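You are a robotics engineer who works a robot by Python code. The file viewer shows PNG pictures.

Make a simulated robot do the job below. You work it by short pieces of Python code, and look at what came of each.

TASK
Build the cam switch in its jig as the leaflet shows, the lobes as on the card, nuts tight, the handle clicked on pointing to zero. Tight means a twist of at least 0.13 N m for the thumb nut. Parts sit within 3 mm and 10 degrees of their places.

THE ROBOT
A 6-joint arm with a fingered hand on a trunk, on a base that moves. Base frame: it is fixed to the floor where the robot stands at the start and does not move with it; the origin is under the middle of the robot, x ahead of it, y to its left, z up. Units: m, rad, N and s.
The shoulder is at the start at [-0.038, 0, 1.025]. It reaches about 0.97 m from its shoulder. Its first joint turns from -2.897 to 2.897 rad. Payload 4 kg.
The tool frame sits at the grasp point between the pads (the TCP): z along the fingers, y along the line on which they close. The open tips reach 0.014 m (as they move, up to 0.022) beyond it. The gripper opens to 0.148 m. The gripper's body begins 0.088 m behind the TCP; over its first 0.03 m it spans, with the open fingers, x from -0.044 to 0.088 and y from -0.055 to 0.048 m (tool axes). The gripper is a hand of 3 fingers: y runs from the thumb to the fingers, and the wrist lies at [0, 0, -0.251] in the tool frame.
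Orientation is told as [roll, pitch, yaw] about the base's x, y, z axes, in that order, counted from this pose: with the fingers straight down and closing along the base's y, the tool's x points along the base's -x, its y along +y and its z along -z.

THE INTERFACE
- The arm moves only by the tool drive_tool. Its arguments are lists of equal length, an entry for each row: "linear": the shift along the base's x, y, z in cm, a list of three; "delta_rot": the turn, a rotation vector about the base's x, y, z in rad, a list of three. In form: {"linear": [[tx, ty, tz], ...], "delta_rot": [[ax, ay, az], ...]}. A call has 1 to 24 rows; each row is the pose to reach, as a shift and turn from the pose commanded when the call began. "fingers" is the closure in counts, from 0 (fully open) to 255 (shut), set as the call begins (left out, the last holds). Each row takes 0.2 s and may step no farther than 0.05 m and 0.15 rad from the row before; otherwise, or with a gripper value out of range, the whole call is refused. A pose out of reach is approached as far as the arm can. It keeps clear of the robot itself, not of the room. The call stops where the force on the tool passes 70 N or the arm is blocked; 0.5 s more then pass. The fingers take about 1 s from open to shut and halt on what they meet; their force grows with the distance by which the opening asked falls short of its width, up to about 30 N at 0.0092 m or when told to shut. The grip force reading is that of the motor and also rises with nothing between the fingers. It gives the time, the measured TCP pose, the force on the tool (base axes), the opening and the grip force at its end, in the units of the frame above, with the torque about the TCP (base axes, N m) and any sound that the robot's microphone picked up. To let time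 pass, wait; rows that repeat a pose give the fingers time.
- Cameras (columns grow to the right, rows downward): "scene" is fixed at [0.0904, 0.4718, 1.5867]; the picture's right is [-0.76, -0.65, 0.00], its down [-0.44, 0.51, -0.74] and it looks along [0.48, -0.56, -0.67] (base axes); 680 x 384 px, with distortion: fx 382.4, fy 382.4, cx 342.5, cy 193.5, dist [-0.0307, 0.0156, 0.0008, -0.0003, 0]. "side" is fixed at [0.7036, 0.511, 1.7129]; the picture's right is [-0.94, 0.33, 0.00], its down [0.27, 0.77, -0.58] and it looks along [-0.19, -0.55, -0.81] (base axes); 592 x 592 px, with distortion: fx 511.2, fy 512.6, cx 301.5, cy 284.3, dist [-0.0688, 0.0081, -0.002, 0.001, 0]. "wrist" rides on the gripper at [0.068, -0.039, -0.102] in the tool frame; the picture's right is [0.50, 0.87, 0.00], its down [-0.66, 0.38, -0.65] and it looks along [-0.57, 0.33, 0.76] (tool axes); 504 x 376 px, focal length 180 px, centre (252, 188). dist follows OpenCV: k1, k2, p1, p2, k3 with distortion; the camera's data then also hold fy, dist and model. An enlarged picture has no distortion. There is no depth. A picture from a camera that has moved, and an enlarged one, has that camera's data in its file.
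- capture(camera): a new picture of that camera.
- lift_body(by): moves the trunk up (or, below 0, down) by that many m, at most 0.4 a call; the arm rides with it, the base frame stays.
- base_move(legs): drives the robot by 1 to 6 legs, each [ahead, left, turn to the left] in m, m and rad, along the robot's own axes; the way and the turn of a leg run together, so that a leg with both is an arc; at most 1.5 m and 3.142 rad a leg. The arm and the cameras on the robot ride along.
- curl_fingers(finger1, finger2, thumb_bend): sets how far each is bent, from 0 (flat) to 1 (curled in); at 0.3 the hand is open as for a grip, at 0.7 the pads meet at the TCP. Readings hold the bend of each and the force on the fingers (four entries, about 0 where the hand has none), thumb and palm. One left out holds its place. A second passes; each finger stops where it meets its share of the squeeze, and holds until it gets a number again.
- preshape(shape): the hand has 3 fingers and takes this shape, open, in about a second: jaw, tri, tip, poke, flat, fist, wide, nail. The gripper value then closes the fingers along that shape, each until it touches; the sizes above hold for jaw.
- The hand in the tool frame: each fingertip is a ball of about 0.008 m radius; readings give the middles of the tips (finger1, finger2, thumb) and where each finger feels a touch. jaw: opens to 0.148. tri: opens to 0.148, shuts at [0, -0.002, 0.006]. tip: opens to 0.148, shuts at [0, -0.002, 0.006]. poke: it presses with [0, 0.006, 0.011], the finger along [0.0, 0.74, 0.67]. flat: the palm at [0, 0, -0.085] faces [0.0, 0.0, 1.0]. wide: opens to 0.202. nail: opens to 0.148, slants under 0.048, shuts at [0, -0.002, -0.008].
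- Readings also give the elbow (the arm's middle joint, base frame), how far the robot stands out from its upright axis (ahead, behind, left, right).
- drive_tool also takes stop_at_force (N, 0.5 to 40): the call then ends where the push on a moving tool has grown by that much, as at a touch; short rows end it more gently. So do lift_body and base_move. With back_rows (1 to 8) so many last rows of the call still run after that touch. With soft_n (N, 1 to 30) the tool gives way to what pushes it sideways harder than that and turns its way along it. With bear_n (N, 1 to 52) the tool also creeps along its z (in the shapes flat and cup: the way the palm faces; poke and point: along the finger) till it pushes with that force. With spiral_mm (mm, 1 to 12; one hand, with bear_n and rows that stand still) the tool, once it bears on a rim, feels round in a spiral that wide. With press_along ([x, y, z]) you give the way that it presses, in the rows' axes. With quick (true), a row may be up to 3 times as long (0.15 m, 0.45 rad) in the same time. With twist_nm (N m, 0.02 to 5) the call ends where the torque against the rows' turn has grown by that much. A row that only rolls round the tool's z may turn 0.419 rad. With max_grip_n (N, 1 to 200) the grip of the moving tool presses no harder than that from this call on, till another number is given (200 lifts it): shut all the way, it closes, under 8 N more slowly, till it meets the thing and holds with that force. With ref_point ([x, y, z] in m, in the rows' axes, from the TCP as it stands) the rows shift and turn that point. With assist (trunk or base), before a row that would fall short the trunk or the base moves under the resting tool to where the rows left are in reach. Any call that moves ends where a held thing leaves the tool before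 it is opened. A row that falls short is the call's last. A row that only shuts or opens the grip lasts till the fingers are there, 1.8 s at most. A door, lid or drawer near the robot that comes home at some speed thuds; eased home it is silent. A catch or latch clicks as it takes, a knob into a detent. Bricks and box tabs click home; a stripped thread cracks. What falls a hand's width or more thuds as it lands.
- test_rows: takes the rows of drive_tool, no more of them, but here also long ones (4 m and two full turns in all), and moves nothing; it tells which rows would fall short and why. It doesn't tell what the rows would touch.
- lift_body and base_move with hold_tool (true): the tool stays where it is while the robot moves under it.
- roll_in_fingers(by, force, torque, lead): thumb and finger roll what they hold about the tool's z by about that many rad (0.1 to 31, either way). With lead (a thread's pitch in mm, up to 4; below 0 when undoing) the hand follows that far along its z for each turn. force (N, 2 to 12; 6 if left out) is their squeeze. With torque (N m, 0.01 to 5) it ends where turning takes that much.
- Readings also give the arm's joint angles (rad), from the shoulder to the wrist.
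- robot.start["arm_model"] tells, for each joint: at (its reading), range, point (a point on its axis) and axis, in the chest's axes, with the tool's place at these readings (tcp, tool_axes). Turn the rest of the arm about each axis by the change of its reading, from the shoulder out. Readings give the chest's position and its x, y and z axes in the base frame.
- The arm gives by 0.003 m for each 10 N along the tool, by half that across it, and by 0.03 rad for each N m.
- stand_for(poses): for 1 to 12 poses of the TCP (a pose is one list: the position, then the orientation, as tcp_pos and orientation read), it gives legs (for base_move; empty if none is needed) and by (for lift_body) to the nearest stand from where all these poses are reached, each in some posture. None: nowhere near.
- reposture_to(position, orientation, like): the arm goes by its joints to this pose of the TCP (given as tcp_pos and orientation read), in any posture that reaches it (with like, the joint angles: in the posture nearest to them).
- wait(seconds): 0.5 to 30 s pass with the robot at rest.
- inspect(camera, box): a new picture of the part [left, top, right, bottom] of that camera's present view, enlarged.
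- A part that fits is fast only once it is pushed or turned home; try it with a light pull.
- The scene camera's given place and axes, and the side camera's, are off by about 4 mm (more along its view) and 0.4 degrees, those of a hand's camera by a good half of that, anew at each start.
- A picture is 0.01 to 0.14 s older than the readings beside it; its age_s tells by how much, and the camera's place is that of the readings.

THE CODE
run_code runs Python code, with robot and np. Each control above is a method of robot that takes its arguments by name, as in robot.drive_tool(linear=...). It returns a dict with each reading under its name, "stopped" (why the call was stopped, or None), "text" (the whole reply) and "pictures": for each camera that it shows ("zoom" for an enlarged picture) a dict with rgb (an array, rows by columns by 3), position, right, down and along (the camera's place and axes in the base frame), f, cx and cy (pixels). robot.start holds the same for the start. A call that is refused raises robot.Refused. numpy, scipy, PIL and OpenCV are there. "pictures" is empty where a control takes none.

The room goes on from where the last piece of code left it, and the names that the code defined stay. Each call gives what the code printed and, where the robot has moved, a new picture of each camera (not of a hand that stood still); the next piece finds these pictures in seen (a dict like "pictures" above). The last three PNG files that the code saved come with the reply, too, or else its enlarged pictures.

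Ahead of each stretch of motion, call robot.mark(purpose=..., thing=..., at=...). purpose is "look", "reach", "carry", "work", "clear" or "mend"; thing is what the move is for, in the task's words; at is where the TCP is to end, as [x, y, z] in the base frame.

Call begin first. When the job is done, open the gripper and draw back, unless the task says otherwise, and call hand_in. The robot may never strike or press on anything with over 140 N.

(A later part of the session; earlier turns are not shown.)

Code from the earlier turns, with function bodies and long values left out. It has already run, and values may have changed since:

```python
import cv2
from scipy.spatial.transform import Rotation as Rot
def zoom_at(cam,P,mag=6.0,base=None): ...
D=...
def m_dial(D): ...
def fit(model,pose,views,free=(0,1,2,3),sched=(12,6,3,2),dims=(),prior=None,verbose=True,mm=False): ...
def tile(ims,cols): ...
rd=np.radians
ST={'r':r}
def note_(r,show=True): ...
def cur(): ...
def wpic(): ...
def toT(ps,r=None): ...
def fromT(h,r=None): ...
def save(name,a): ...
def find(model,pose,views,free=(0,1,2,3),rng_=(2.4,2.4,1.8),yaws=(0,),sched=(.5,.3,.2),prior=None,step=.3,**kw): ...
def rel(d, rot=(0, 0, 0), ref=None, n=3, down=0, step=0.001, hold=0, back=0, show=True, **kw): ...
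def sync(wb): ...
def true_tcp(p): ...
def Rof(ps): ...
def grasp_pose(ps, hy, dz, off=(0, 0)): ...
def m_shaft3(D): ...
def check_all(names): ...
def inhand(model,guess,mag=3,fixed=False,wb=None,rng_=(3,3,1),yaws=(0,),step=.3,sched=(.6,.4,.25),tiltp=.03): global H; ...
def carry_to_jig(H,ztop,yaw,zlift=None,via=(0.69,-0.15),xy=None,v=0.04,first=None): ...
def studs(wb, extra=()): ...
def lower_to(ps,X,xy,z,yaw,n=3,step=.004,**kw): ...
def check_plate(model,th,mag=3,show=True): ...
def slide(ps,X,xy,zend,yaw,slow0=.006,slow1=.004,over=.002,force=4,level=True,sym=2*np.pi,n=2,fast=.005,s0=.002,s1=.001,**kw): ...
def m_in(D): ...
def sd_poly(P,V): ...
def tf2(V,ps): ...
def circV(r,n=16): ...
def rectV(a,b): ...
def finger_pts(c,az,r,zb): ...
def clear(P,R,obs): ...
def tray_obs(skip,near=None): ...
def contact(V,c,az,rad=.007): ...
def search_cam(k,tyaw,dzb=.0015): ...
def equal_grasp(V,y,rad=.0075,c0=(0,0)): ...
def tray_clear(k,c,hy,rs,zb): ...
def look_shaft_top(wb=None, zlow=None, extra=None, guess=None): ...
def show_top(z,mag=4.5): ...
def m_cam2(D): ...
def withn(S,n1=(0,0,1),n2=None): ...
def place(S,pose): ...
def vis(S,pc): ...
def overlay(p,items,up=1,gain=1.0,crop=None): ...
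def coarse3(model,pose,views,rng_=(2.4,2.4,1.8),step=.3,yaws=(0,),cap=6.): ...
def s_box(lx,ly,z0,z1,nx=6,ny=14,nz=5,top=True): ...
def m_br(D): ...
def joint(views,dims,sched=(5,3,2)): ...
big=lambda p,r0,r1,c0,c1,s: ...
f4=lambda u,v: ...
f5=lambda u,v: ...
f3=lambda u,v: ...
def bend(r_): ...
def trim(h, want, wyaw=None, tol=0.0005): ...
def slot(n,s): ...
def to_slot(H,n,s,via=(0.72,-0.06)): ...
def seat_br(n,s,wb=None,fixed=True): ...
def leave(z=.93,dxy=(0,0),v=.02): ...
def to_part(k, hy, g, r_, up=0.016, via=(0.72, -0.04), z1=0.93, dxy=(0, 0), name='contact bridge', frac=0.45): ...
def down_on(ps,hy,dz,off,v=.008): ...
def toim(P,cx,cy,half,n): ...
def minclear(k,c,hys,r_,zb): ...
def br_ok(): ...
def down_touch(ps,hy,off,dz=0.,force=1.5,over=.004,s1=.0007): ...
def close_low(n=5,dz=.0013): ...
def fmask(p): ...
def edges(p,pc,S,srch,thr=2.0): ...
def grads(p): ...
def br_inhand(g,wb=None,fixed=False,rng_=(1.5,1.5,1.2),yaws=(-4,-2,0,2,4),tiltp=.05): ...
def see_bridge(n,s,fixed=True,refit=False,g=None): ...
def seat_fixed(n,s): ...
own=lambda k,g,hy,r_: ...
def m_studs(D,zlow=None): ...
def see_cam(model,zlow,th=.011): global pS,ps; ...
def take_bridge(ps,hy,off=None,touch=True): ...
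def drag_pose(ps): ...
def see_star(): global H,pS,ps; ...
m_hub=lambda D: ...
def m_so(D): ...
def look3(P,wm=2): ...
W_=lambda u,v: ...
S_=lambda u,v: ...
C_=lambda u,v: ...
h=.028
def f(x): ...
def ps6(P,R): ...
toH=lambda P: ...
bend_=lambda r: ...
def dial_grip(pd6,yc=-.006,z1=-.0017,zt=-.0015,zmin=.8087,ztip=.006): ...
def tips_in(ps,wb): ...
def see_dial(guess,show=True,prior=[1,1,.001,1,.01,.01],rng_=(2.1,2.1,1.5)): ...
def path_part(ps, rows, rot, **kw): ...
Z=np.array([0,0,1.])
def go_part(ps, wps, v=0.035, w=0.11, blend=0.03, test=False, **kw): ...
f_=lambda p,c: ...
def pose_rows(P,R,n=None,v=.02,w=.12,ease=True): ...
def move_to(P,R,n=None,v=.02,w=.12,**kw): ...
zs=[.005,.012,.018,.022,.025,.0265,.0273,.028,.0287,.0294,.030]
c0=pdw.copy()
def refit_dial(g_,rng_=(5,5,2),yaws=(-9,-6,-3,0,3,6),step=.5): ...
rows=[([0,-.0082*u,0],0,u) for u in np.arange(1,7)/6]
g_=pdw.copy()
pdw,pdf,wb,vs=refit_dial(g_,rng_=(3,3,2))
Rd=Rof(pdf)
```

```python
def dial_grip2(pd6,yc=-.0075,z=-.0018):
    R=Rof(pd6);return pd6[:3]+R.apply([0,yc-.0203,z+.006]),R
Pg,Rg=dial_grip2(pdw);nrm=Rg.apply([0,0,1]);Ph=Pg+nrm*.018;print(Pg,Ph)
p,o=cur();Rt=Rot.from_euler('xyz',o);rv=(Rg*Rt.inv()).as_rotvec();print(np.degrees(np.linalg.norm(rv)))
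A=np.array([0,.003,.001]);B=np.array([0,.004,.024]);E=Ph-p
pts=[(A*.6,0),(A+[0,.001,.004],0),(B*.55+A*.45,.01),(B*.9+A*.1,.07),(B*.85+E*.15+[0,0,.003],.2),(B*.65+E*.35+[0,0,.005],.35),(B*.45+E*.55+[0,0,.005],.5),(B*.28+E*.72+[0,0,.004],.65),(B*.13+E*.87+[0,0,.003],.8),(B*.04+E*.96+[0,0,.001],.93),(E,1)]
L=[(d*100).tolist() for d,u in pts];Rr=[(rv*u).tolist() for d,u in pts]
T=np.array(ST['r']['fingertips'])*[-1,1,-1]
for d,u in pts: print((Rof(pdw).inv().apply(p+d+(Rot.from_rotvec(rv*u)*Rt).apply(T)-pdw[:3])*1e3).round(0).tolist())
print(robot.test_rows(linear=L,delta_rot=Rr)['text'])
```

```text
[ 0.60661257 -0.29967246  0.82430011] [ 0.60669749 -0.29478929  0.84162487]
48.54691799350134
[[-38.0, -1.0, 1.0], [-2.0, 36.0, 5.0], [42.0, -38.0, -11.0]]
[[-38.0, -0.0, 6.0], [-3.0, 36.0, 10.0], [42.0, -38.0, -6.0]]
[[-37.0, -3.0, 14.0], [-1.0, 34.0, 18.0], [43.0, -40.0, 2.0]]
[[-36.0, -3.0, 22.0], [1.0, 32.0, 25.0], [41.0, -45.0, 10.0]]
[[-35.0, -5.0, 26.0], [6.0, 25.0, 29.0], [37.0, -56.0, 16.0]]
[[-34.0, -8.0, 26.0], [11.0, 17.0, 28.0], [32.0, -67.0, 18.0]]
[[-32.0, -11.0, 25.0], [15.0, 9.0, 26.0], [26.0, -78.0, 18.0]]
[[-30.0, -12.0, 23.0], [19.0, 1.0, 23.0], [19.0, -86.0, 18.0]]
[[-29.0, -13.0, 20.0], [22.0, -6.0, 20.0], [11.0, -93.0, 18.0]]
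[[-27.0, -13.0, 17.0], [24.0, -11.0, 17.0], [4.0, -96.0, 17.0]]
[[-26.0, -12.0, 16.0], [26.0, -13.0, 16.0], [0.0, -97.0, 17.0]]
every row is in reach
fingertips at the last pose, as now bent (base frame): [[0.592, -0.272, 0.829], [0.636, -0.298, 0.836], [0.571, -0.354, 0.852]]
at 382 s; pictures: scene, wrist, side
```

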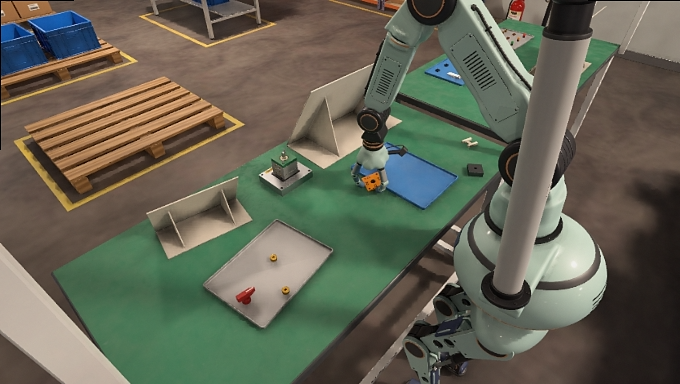

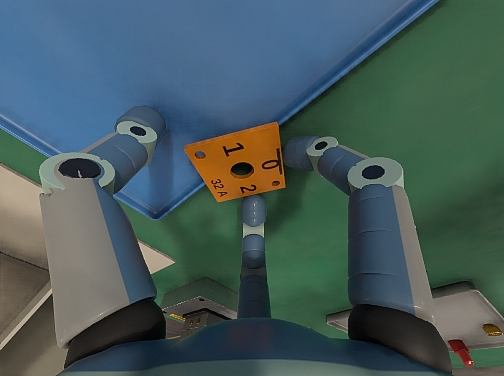

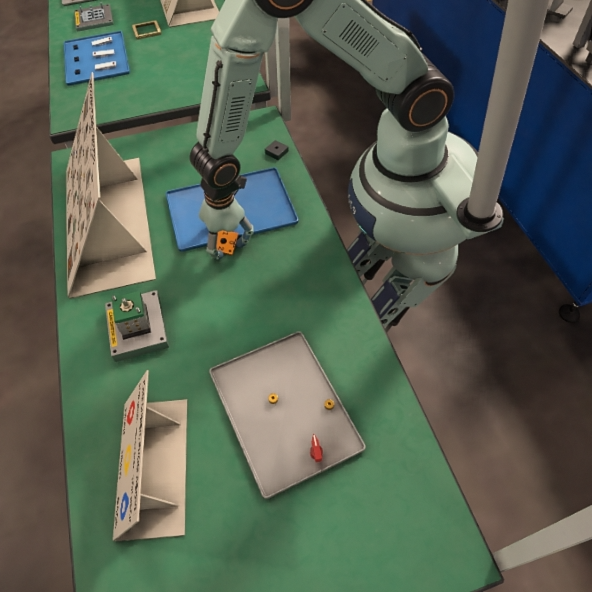

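```python
robot.mark(purpose='mend',thing='dial plate',at=[float(x) for x in Pg])
r=note_(robot.drive_tool(linear=L,delta_rot=Rr));ST['yaw']=pdw[3]
r=note_(robot.curl_fingers(finger1=bend_(.0435),finger2=bend_(.0435),thumb_bend=bend_(.0105)))
pdw,pdf,wb,vs=refit_dial(pdw,rng_=(3,3,2),yaws=(-2,0,2))
```

```text
t 384.7 tcp [0.6061, -0.2945, 0.842] rpy [-13.92  -7.68 -29.56] F [0.3, 0.1, 0.4] M [-0.03, 0.0, 0.0] w 0.0732 gf 0.0 ff [0.0, 0.1, 0.1, 0.0, 0.0, 0.1] 
  tips [[0.0259, 0.0154, 0.0064], [-0.0255, 0.0146, 0.0064], [-0.0004, -0.0693, 0.0055]] q [-0.07, 0.525, 0.0, 2.157, -0.703, 0.45, -0.311] STOP: None
  >> joints allow a turn about the tool's z of: [3.316, -2.618]
t 385.9 tcp [0.6062, -0.2945, 0.8421] rpy [-13.98  -7.73 -29.39] F [0.5, -0.8, 0.1] M [0.01, -0.01, -0.01] w 0.037 gf 0.0 ff [0.0, 0.0, 0.0, 0.0, 0.0, 0.1] 
  tips [[0.0382, 0.0219, 0.0066], [-0.0395, 0.0222, 0.0054], [0.0003, -0.0116, 0.0059]] q [-0.07, 0.524, 0.0, 2.157, -0.703, 0.45, -0.312] STOP: None
  >> mean force: [0.05, -0.1, -0.26]
pose [ 0.6194 -0.2785  0.8141] yaw [-30.39 -15.38   0.19] n 109 inl 0.94 med 0.31 {}
pose [ 0.6201 -0.2783  0.8141] yaw [-30.27 -15.52   0.32] n 196 inl 0.93 med 0.37 {}
tips in dial frame [[-38.6, -5.3, 15.8], [39.1, -4.9, 17.1], [-0.6, -38.7, 16.8]] z [0.8255 0.8369 0.8392]
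at 386 s; pictures: scene, wrist, side, a.png
```

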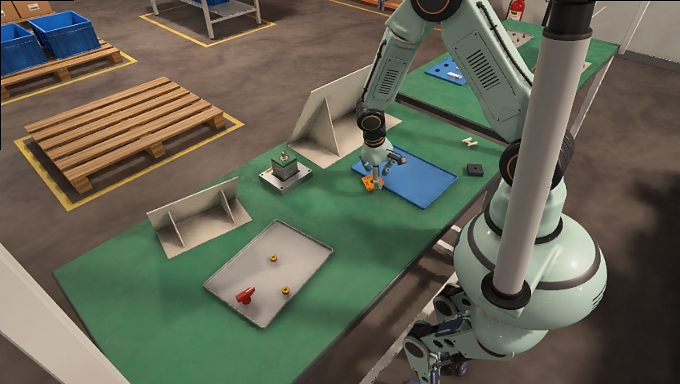

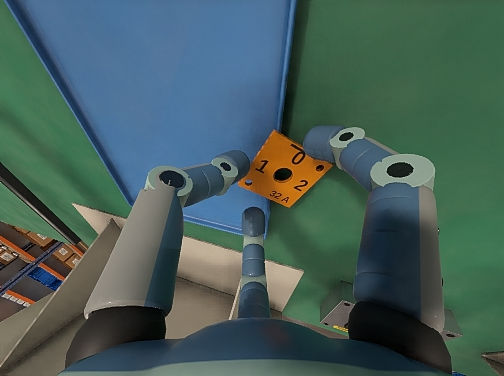

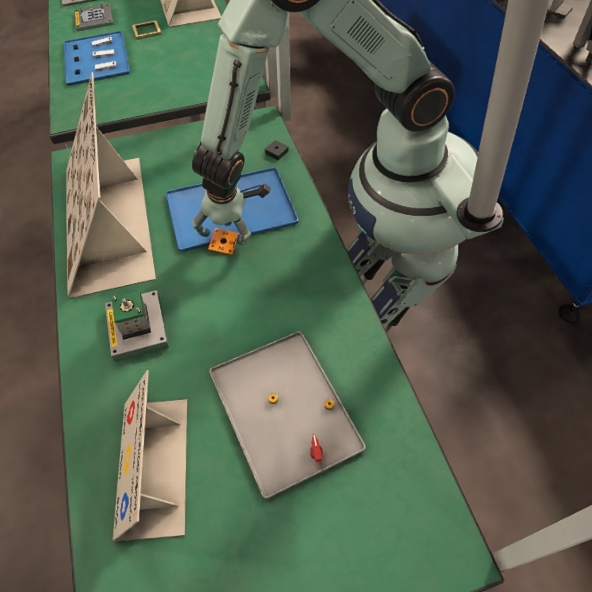

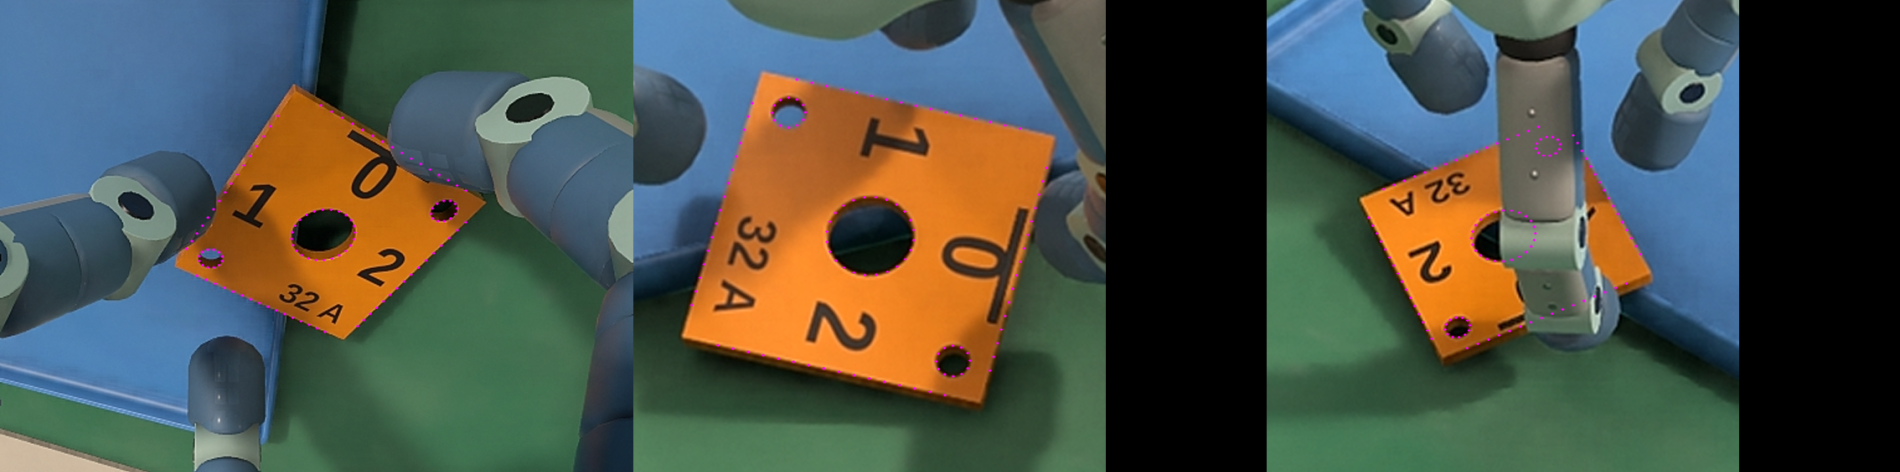

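```python
Rd=Rof(pdw);sh=Rd.apply([.0015,-.0018,0]);nrm=Rd.apply([0,0,1])
p,o=cur();rv=(Rd*Rot.from_euler('xyz',o).inv()).as_rotvec();print(np.degrees(rv))
zs=[.003,.007,.011,.014,.0158,.0167,.0175,.0183]
r=note_(robot.drive_tool(linear=[((sh*min(1,(i+1)/2)-nrm*z)*100).tolist() for i,z in enumerate(zs)],delta_rot=[[0,0,0]]*len(zs),stop_at_force=1.5,max_grip_n=9))
pdw,wb=see_dial(pdw,prior=[1,1,.002,1,.03,.03])
```

```text
[ 0.5526695  -0.10113111 -0.03356778]
t 388.2 tcp [0.6071, -0.3004, 0.8263] rpy [-13.87  -7.68 -29.22] F [-0.7, 0.1, 2.4] M [0.07, 0.06, 0.02] w 0.0356 gf 1.0 ff [2.2, 0.0, 0.0, 0.1, 0.0, 0.0] 
  tips [[0.0383, 0.0214, 0.0059], [-0.0395, 0.0222, 0.0054], [-0.0004, -0.0111, 0.0062]] q [-0.052, 0.565, 0.0, 2.149, -0.75, 0.419, -0.281] STOP: stopped in row 8: the force on the tool changed by as much as was asked; the commanded pose now lies on the row's line, as far along as the tool got
  >> touch: [[0.0372, 0.0265, 0.0152], -, -] | joints allow a turn about the tool's z of: [3.316, -2.618] | stopped in row 8: the force on the tool changed by as much as was asked; the commanded pose now lies on the row's line, as far along as the tool got
pose [ 0.6206 -0.2796  0.8136] yaw [-30.36 -15.42  -0.04] n 118 inl 0.97 med 0.33 {}
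tips in dial frame [[-36.9, -7.7, -0.5], [40.9, -6.7, -0.1], [1.9, -40.1, -0.6]] z [0.8099 0.8205 0.8224]
at 388 s; pictures: scene, wrist, side, a.png
```

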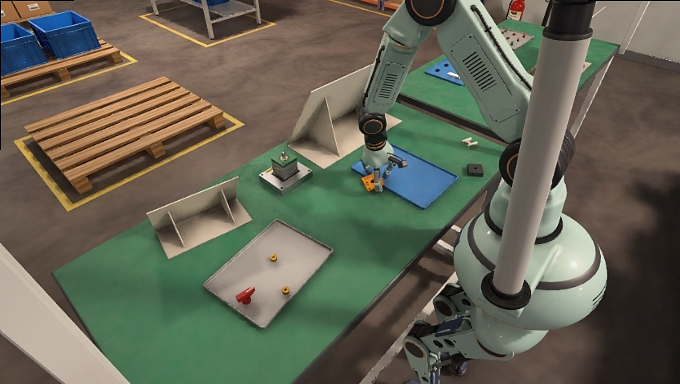

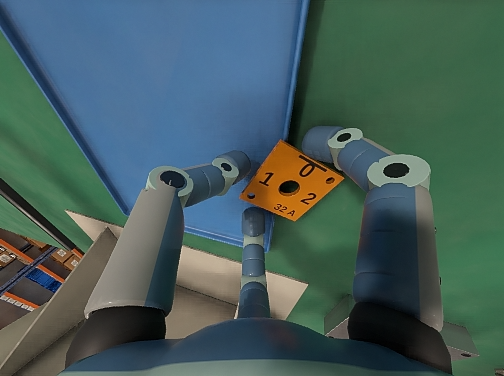

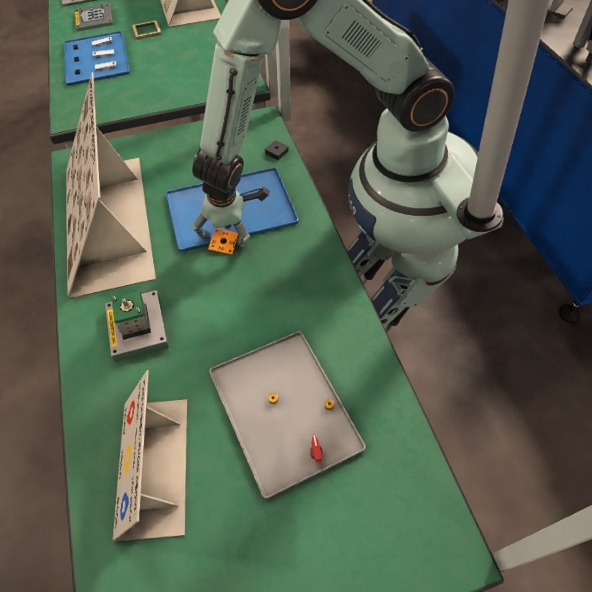

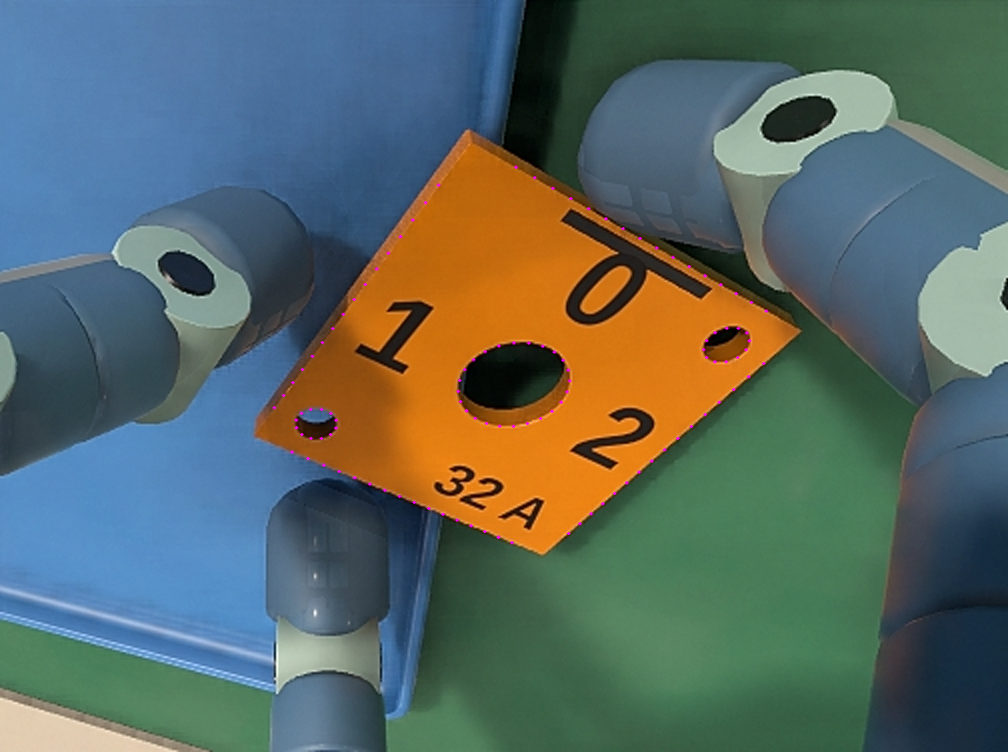

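```python
p,o=cur();Rt=Rot.from_euler('xyz',o);ref=p+Rt.apply([-.0372,.0265,-.0152])
r=rel([0,0,0],Rt.apply([.008,.014,0]),ref=ref,n=1,hold=1)
r=note_(robot.curl_fingers(finger1=bend_(.0402),finger2=bend_(.0402),thumb_bend=bend_(.0068)))
pd2,wb=see_dial(pdw,prior=[1,1,.002,1,.03,.03],rng_=(3,3,1.5))
```

```text
t 388.8 tcp [0.6068, -0.3027, 0.8248] rpy [-13.75  -7.05 -29.74] F [0.2, 0.1, 0.6] M [0.0, 0.0, 0.03] w 0.0377 gf 0.0 ff [0.7, 0.0, 0.0, 0.0, 0.1, 0.0] 
  tips [[0.0401, 0.0226, 0.0049], [-0.0395, 0.0222, 0.0054], [-0.0004, -0.0111, 0.0062]] q [-0.045, 0.569, 0.0, 2.14, -0.716, 0.422, -0.314] STOP: None
  >> touch: [[0.038, 0.0273, 0.0134], -, -] | joints allow a turn about the tool's z of: [3.316, -2.618]
t 390.1 tcp [0.6067, -0.3027, 0.8246] rpy [-13.75  -7.16 -29.74] F [0.2, -0.5, -0.2] M [-0.03, -0.01, 0.0] w 0.0286 gf 0.6 ff [0.7, 0.6, 0.0, 0.0, 0.0, 0.0] 
  tips [[0.0345, 0.0196, 0.0057], [-0.0375, 0.0208, 0.0058], [-0.0002, -0.0083, 0.0063]] q [-0.045, 0.571, 0.0, 2.142, -0.719, 0.422, -0.309] STOP: None
  >> mean force: [-0.09, 0.23, 1.0] | touch: [[0.0275, 0.0193, 0.0055], [-0.0296, 0.0198, 0.0057], -]
pose [ 0.6238 -0.2804  0.8159] yaw [-25.92 -15.07   0.48] n 116 inl 0.99 med 0.33 {}
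tips in dial frame [[-36.5, -6.6, -1.6], [35.3, -11.3, -2.0], [-4.3, -37.3, -2.1]] z [0.812  0.8204 0.8222]
at 390 s; pictures: scene, wrist, side, a.png
```

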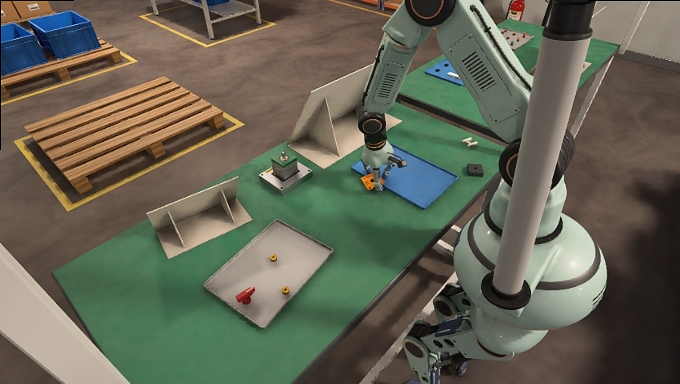

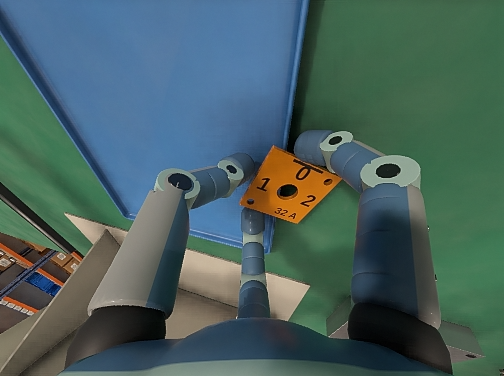

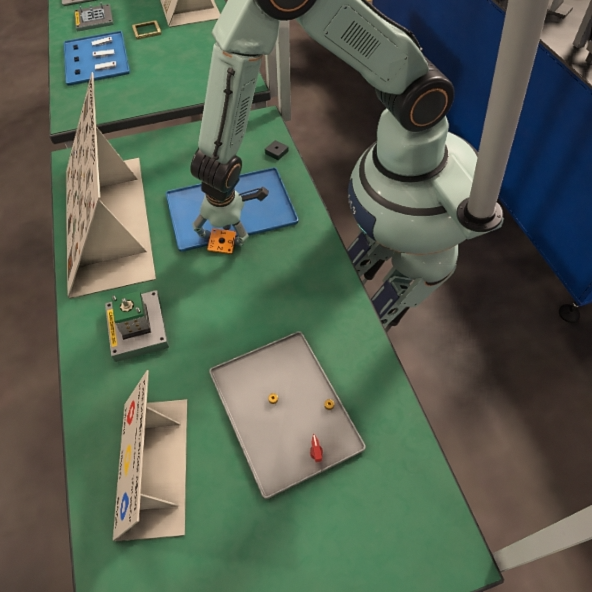

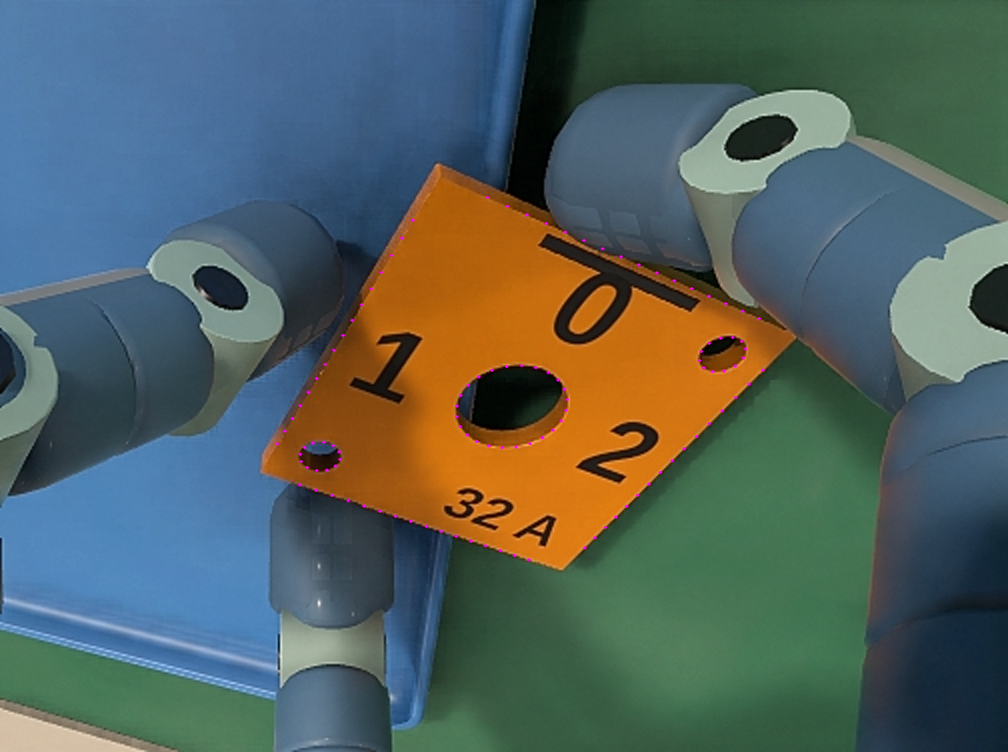

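```python
r=note_(robot.curl_fingers(finger1=bend_(.0362),finger2=bend_(.0372),thumb_bend=bend_(.0036)));print(r['bend'])
pd2,wb=see_dial(pd2,prior=[1,1,.002,1,.03,.03],rng_=(3,3,1.5))
```

```text
t 391.1 tcp [0.6066, -0.3024, 0.825] rpy [-13.64  -7.05 -29.85] F [-1.5, -0.2, 0.7] M [0.04, -0.01, 0.02] w 0.0287 gf 4.3 ff [3.8, 3.4, 0.0, 0.0, 0.8, 0.0] 
  tips [[0.0361, 0.0192, 0.0072], [-0.0324, 0.018, 0.0057], [0.0001, -0.0062, 0.0042]] q [-0.045, 0.569, 0.0, 2.142, -0.716, 0.422, -0.312] STOP: None
  >> mean force: [0.39, 0.07, 0.59] | touch: [[0.0304, 0.0206, 0.0076], [-0.0261, 0.0179, 0.0064], [0.0001, 0.0007, 0.0038]]
[0.52, 0.54, 0.7]
pose [ 0.6211 -0.2795  0.8156] yaw [-28.31 -16.24  -0.13] n 114 inl 0.93 med 0.36 {}
tips in dial frame [[-35.2, -7.9, -2.1], [33.2, -11.8, -2.2], [-0.2, -34.7, -0.1]] z [0.8107 0.8208 0.8239]
at 391 s; pictures: scene, wrist, side, a.png
```

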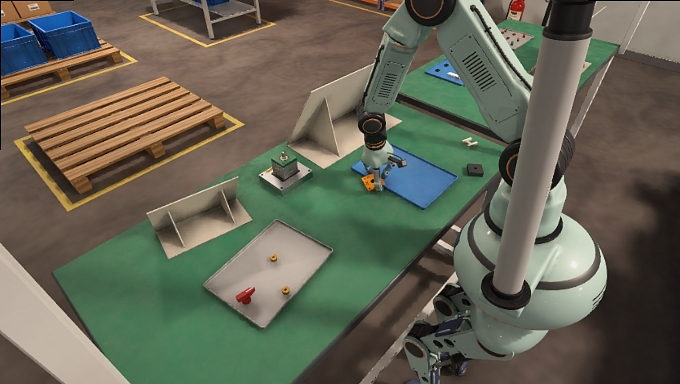

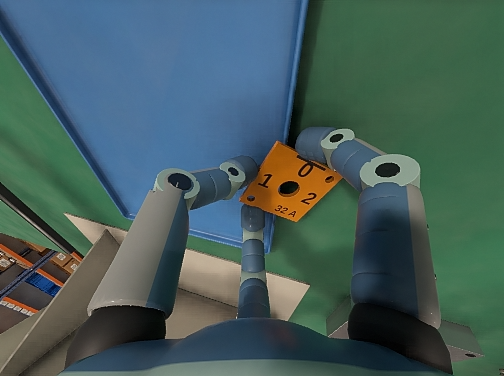

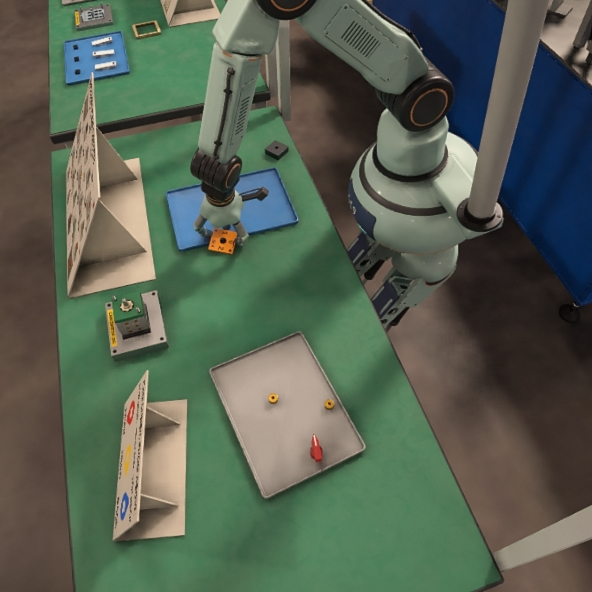

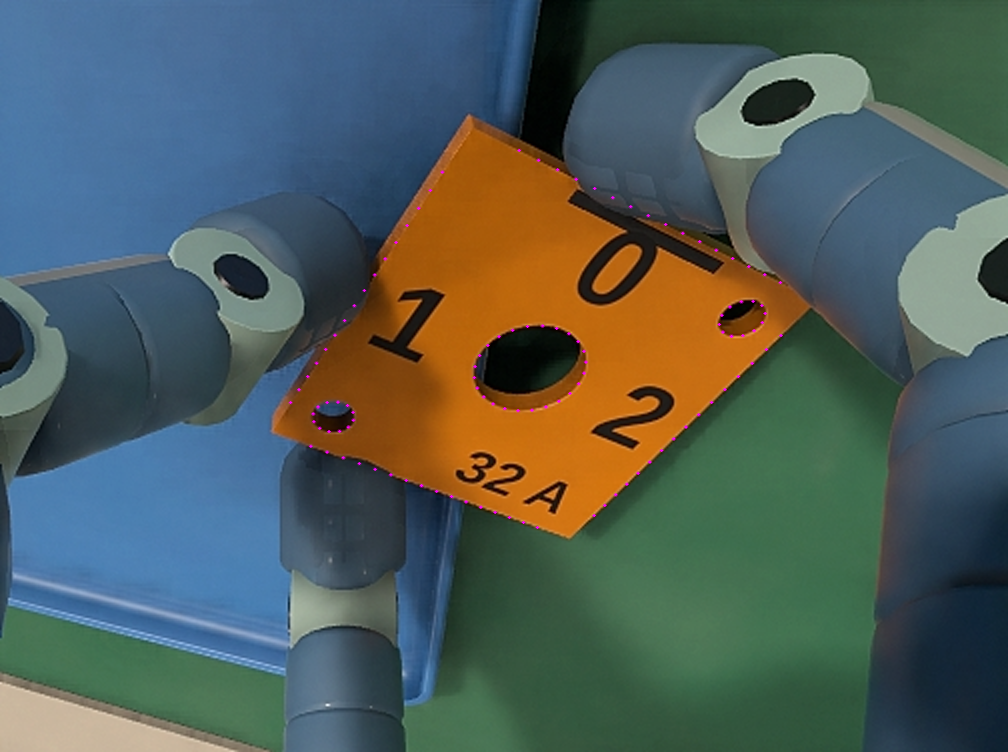

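```python
Hd=toT(pd2,true_tcp(wb))
lev=(Rot.from_euler('z',pd2[3])*Rof(pd2).inv()).as_rotvec()
r=path_part(pd2,[(Z*.002,.08,0),(Z*.005,.2,0),(Z*.007,.3,0)],(lev,0),max_grip_n=14)
wb=wpic();pd3,wb=see_dial(fromT(Hd,true_tcp(wb)),prior=[1,1,.002,1,.05,.05],rng_=(2,2,2));h1=toT(pd3,true_tcp(wb))
for h_ in (Hd,h1): print((h_[0]*1e3).round(2),np.degrees(h_[1].as_euler('xyz')).round(2))
print(r['bend'])
```

```text
t 392.1 tcp [0.608, -0.3034, 0.8307] rpy [ -9.63  -4.47 -30.25] F [0.4, -0.1, 0.6] M [0.0, 0.01, 0.02] w 0.0259 gf 4.6 ff [4.6, 4.4, 0.0, 0.0, 0.6, 0.0] 
  tips [[0.0331, 0.0194, 0.0064], [-0.0352, 0.0197, 0.0066], [0.0005, -0.0052, 0.005]] q [0.007, 0.543, 0.0, 2.143, -0.511, 0.382, -0.559] STOP: None
  >> touch: [[0.0274, 0.0195, 0.0063], [-0.0291, 0.0196, 0.0055], [0.0, 0.002, 0.0048]] | joints allow a turn about the tool's z of: [3.491, -2.443]
pose [ 0.6237 -0.28    0.8225] yaw [-26.8   -9.65   0.2 ] n 113 inl 0.94 med 0.38 {}
tips in dial frame [[-34.8, -7.8, -2.7], [33.4, -12.2, -3.3], [-3.9, -34.6, -1.0]] z [0.8185 0.8235 0.8265]
[-1.28 28.51 -4.31] [-0.38 -1.34  2.27]
[ 1.08 29.52 -3.26] [ 1.18 -0.4   3.87]
[0.54, 0.53, 0.7]
at 392 s; pictures: scene, wrist, side, a.png
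```

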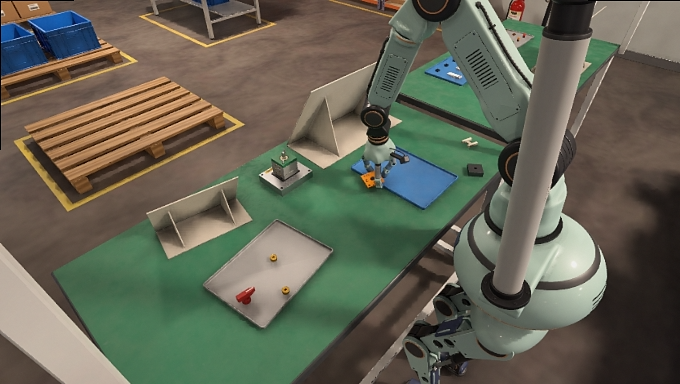

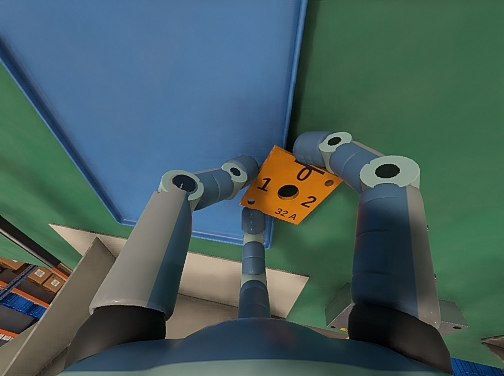

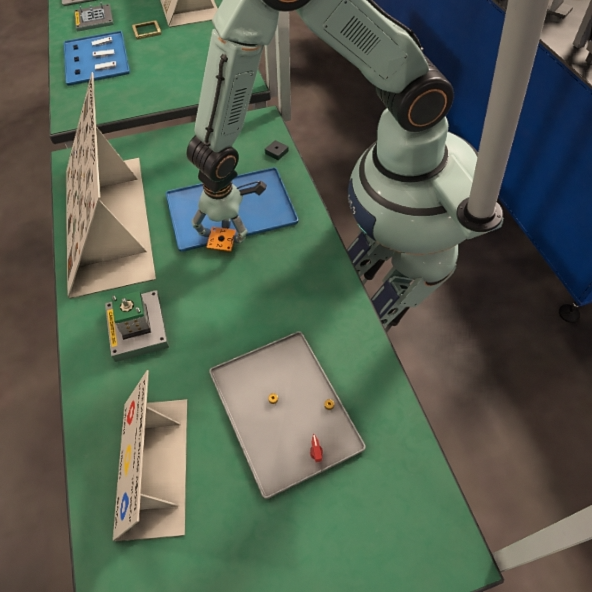

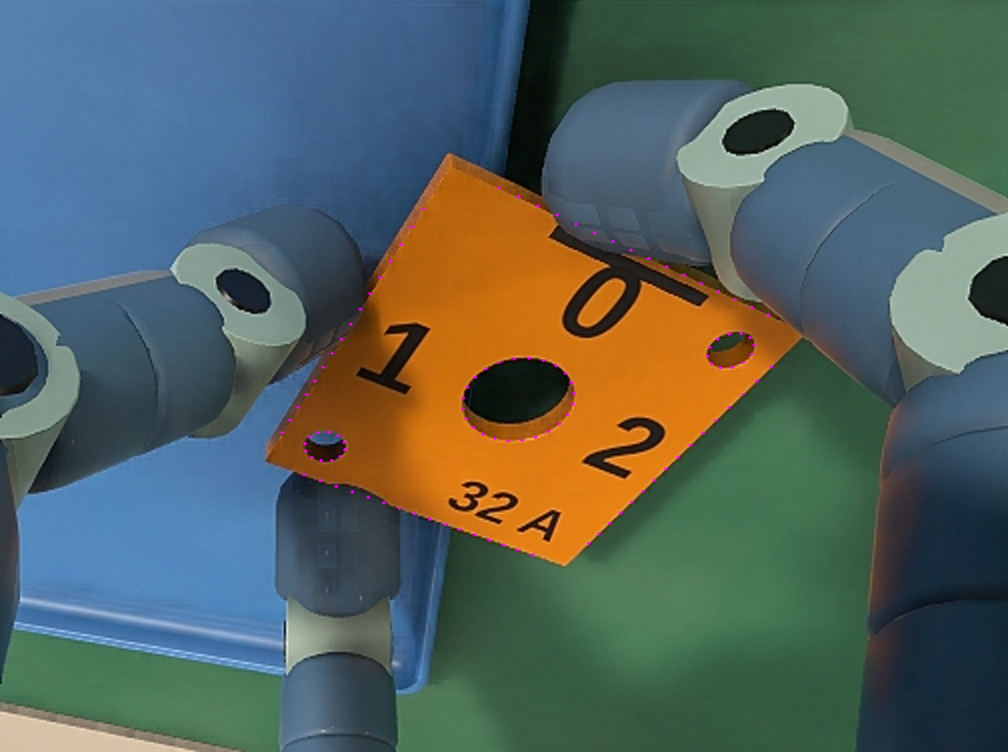

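```python
r=note_(robot.wait(seconds=2))
wb=wpic();g_=fromT(h1,true_tcp(wb));vs=[zoom_at('wrist',g_[:3],2.6,wb),zoom_at('side',g_[:3]),zoom_at('scene',g_[:3])]
pd3,wb=see_dial(g_,prior=[1,1,.002,1,.05,.05],rng_=(1.5,1.5,1.5),show=False);h2_=toT(pd3,true_tcp(wb))
for h_ in (h1,h2_): print((h_[0]*1e3).round(2),np.degrees(h_[1].as_euler('xyz')).round(2))
Rd=Rof(pd3);ims=[]
for X_ in ([-h,-.008,-.002],[0,-h,-.002],[h,-.012,-.002]):
    ims.append(np.clip(cv2.resize(zoom_at('wrist',pd3[:3]+Rd.apply(X_),7,wb)['rgb'],None,fx=1.25,fy=1.25)*1.7,0,255))
save('a.png',tile(ims,3))
save('b.png',tile([f_(vs[1],(150,450,150,450,3.)),f_(vs[2],(50,350,190,490,3.))],2))
```

```text
t 394.1 tcp [0.608, -0.3033, 0.8307] rpy [ -9.05  -4.7  -30.37] F [-0.6, 0.1, 0.4] M [0.04, 0.0, 0.0] w 0.0273 gf 1.9 ff [1.5, 1.8, 0.0, 0.1, 0.9, 0.0] 
  tips [[0.0344, 0.0195, 0.0071], [-0.0356, 0.0171, 0.0065], [0.0005, -0.0052, 0.005]] q [0.01, 0.541, 0.0, 2.149, -0.508, 0.37, -0.562] STOP: None
  >> mean force: [-0.05, 0.09, -0.16] | touch: [[0.0281, 0.0204, 0.0068], [-0.0278, 0.0178, 0.0072], [0.0, 0.0016, 0.0056]]
pose [ 0.6235 -0.2806  0.821 ] yaw [-27.66 -12.23   2.36] n 84 inl 0.8 med 0.71 {}
tips in dial frame [[-34.9, -7.0, -3.0], [34.9, -13.2, -2.0], [-2.4, -33.6, -1.8]] z [0.8173 0.8239 0.826 ]
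[ 1.08 29.52 -3.26] [ 1.18 -0.4   3.87]
[ 0.05 28.49 -4.75] [-2.67  0.59  3.14]
at 394 s; pictures: scene, wrist, side, a.png, b.png
```

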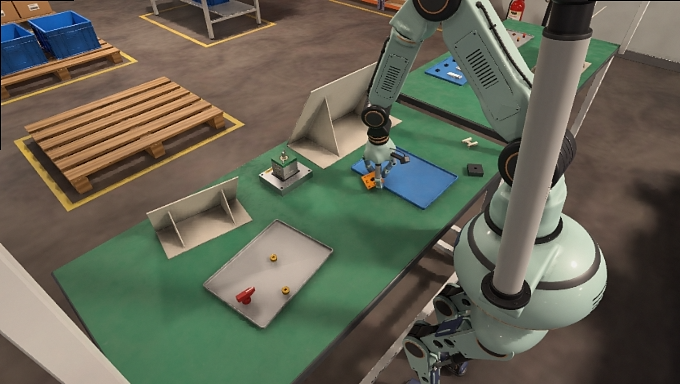

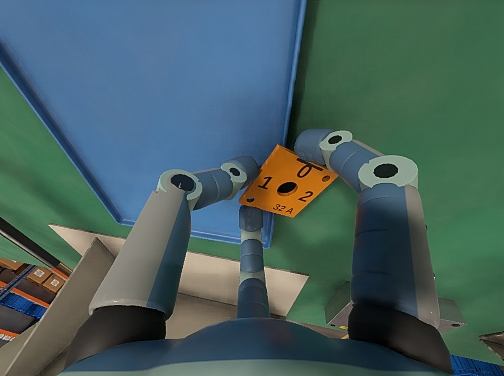

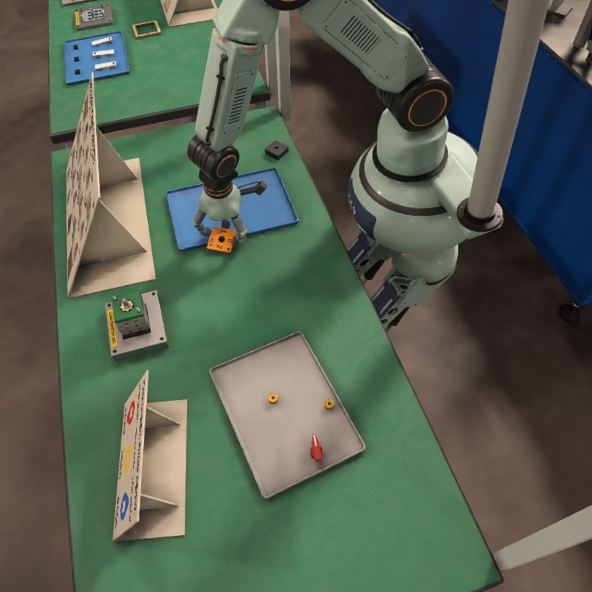

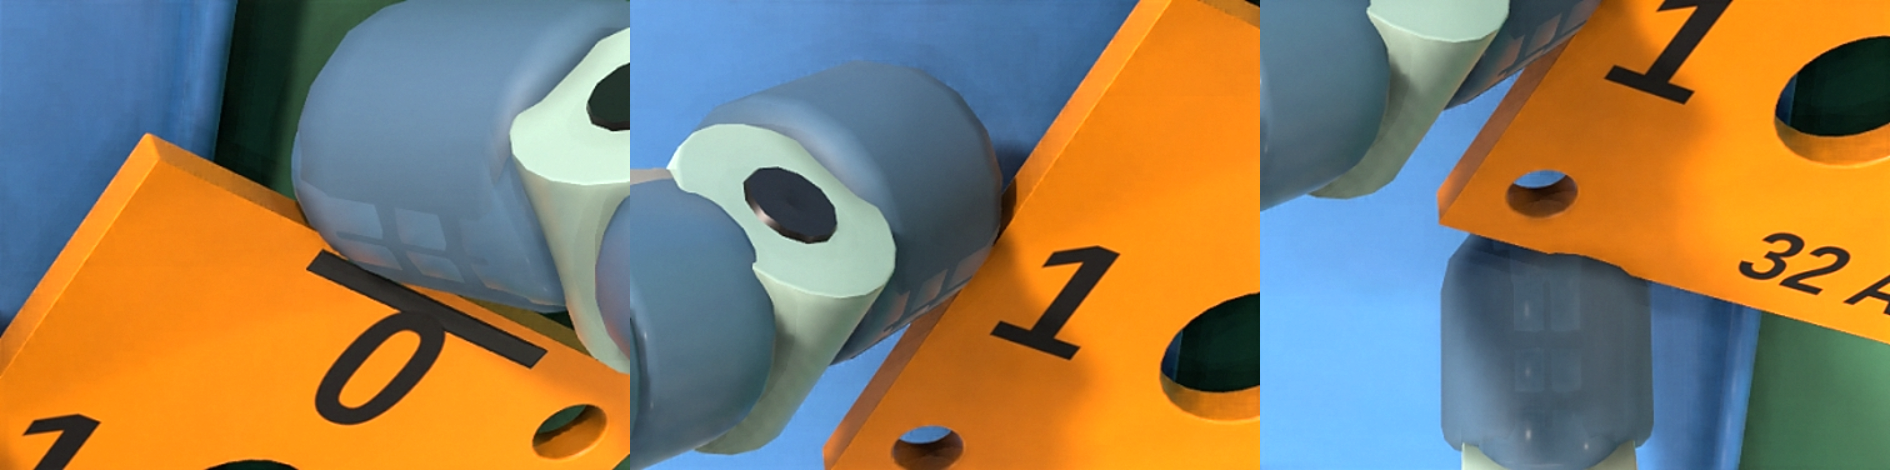

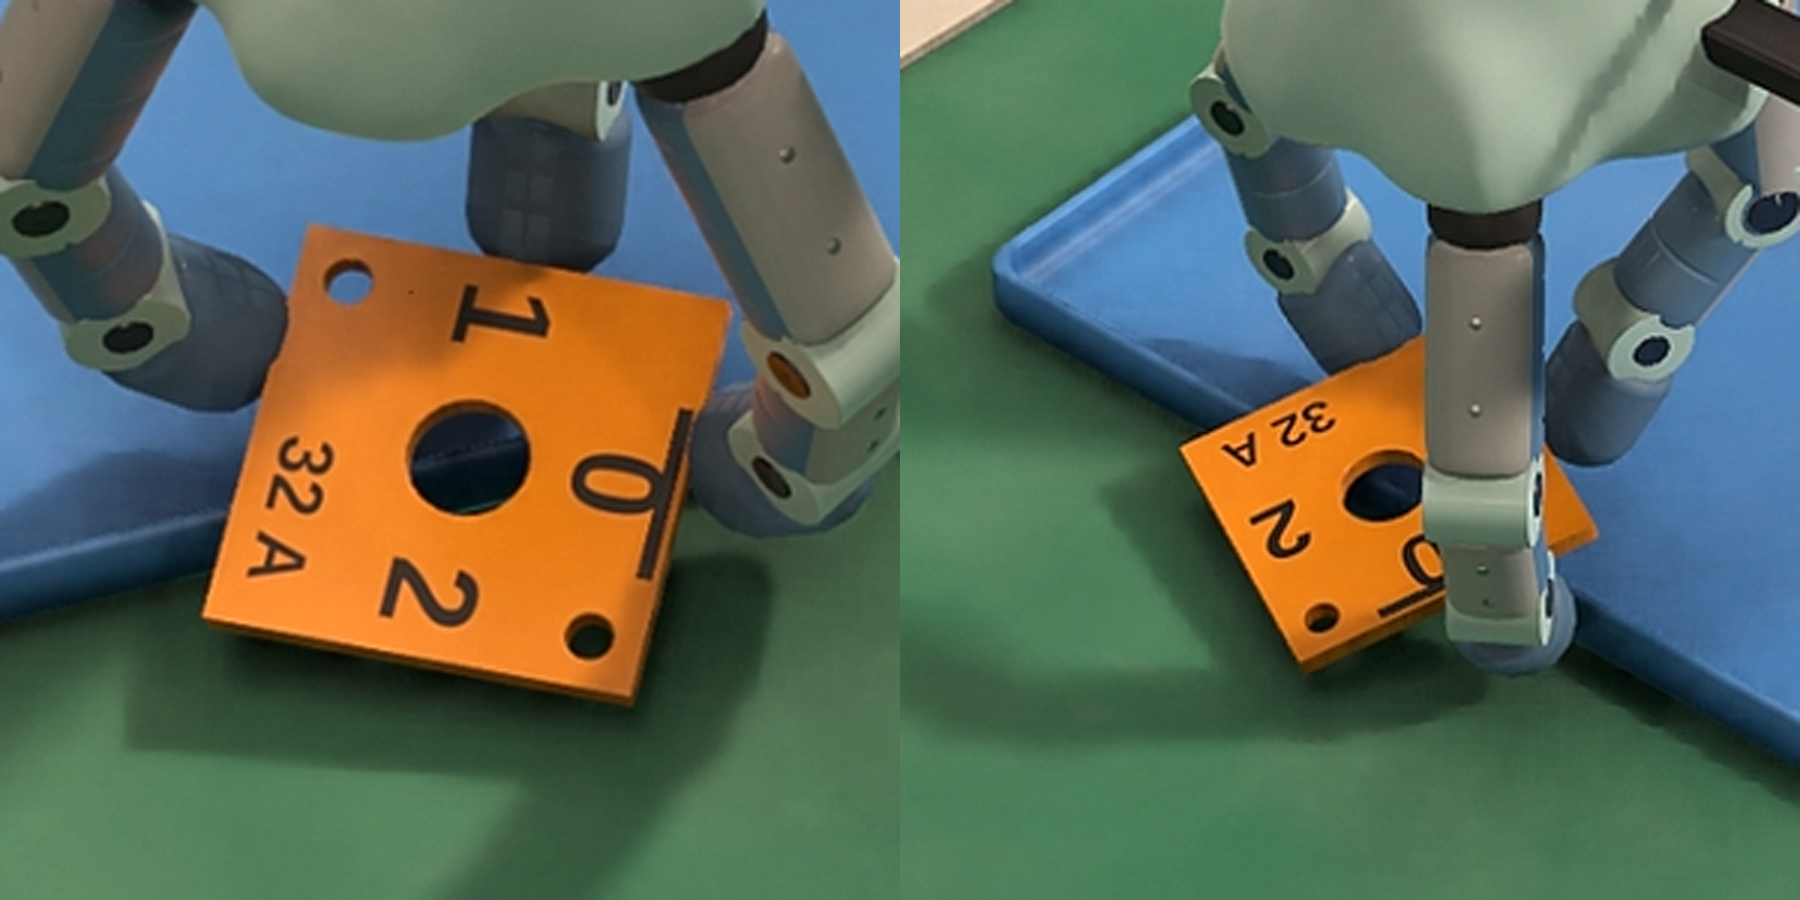

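```python
vs=[zoom_at('wrist',g_[:3],2.6,wb),zoom_at('side',g_[:3]),zoom_at('scene',g_[:3])]
best=None
for tx in (-12,-16,-20,-24):
    g2=pd3.copy();g2[4]=rd(tx);g2[5]=rd((tx+10)*-.5)
    q=find(m_dial,g2,vs[1:],free=range(6),rng_=(2,2,3),step=.5,sched=(1.5,1,.6,.4,.3))
qw=find(m_dial,q,vs[:1],free=range(6),rng_=(2,2,2),step=.5,sched=(1.5,1,.6,.4,.3))
L,B=tips_in(qw,wb);print(L.round(1).tolist(),B[:,2].round(4));h2_=toT(qw,true_tcp(wb));print((h2_[0]*1e3).round(2),np.degrees(h2_[1].as_euler('xyz')).round(2))
Rd=Rof(q)
for X_ in ([h,h,0],[-h,h,0],[-h,-h,0],[h,-h,0]): print(X_,'top',(q[:3]+Rd.apply(X_)).round(4))
save('a.png',tile([overlay(vs[0],[place(m_dial(D),qw)],1.5,1.2)]+[overlay(p_,[place(m_dial(D),q)],2.5,1.2,564) for p_ in vs[1:]],3))
print(ST['r']['bend'])
```

```text
pose [ 0.6234 -0.2801  0.8194] yaw [-30.07 -17.2    4.74] n 198 inl 0.89 med 0.45 {}
pose [ 0.6234 -0.2801  0.8194] yaw [-30.07 -17.2    4.74] n 198 inl 0.89 med 0.45 {}
pose [ 0.6234 -0.2801  0.8194] yaw [-30.07 -17.2    4.74] n 198 inl 0.89 med 0.45 {}
pose [ 0.6238 -0.281   0.8176] yaw [-28.68 -22.33   3.87] n 157 inl 0.73 med 1.06 {}
pose [ 0.6238 -0.2818  0.8195] yaw [-31.17 -21.95   6.17] n 68 inl 0.69 med 1.13 {}
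[[-35.2, -8.1, -1.8], [34.8, -10.3, -3.3], [-1.3, -32.5, -6.0]] [0.8173 0.8239 0.826 ]
[ 0.8  27.83 -6.4 ] [-12.99  -1.31   0.08]
[0.028, 0.028, 0] top [ 0.6615 -0.2712  0.8109]
[-0.028, 0.028, 0] top [ 0.6122 -0.2457  0.8039]
[-0.028, -0.028, 0] top [ 0.586  -0.2908  0.8243]
[0.028, -0.028, 0] top [ 0.6354 -0.3163  0.8313]
[0.53, 0.53, 0.72]
at 394 s; pictures: a.png
```

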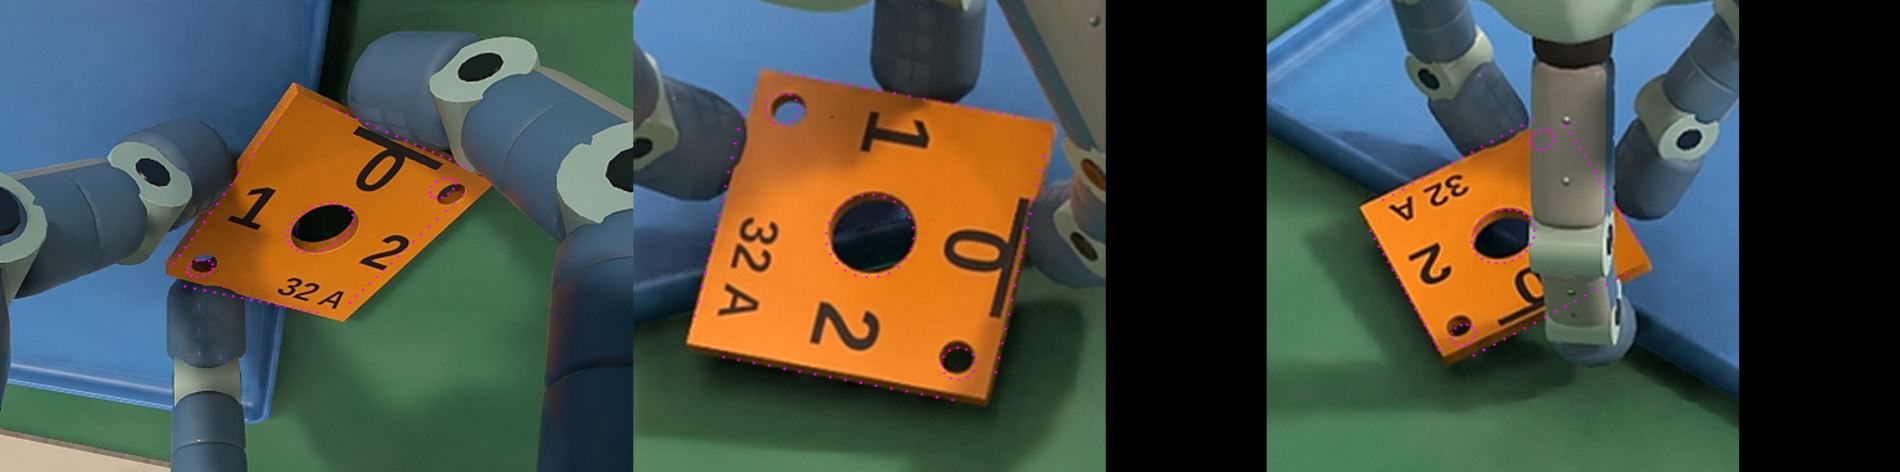

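```python
g2=np.r_[0.6234,-0.2801,0.8194,np.radians([-30.07,-17.2,4.74])]
qw,q,wb,vs=refit_dial(g2,rng_=(1.5,1.5,1.5),yaws=(0,),step=.3)
h2_=toT(qw,true_tcp(wb));print((h2_[0]*1e3).round(2),np.degrees(h2_[1].as_euler('xyz')).round(2))
Rd=Rof(q)
for X_ in ([h,h,0],[-h,h,0],[-h,-h,0],[h,-h,0]): print(X_,'top',(q[:3]+Rd.apply(X_)).round(4))
```

```text
pose [ 0.6246 -0.2806  0.8189] yaw [-30.09 -16.99   4.71] n 108 inl 0.91 med 0.39 {}
pose [ 0.6234 -0.2801  0.8194] yaw [-30.02 -17.1    4.65] n 194 inl 0.91 med 0.45 {}
tips in dial frame [[-35.4, -9.1, -1.7], [34.5, -12.7, -1.4], [-1.9, -34.4, -3.0]] z [0.8173 0.8239 0.826 ]
[ 0.86 29.32 -6.8 ] [-7.99  0.12  0.9 ]
[0.028, 0.028, 0] top [ 0.6614 -0.2708  0.8133]
[-0.028, 0.028, 0] top [ 0.6127 -0.2434  0.809 ]
[-0.028, -0.028, 0] top [ 0.5854 -0.2894  0.8255]
[0.028, -0.028, 0] top [ 0.634  -0.3168  0.8298]
at 394 s; pictures: a.png
```

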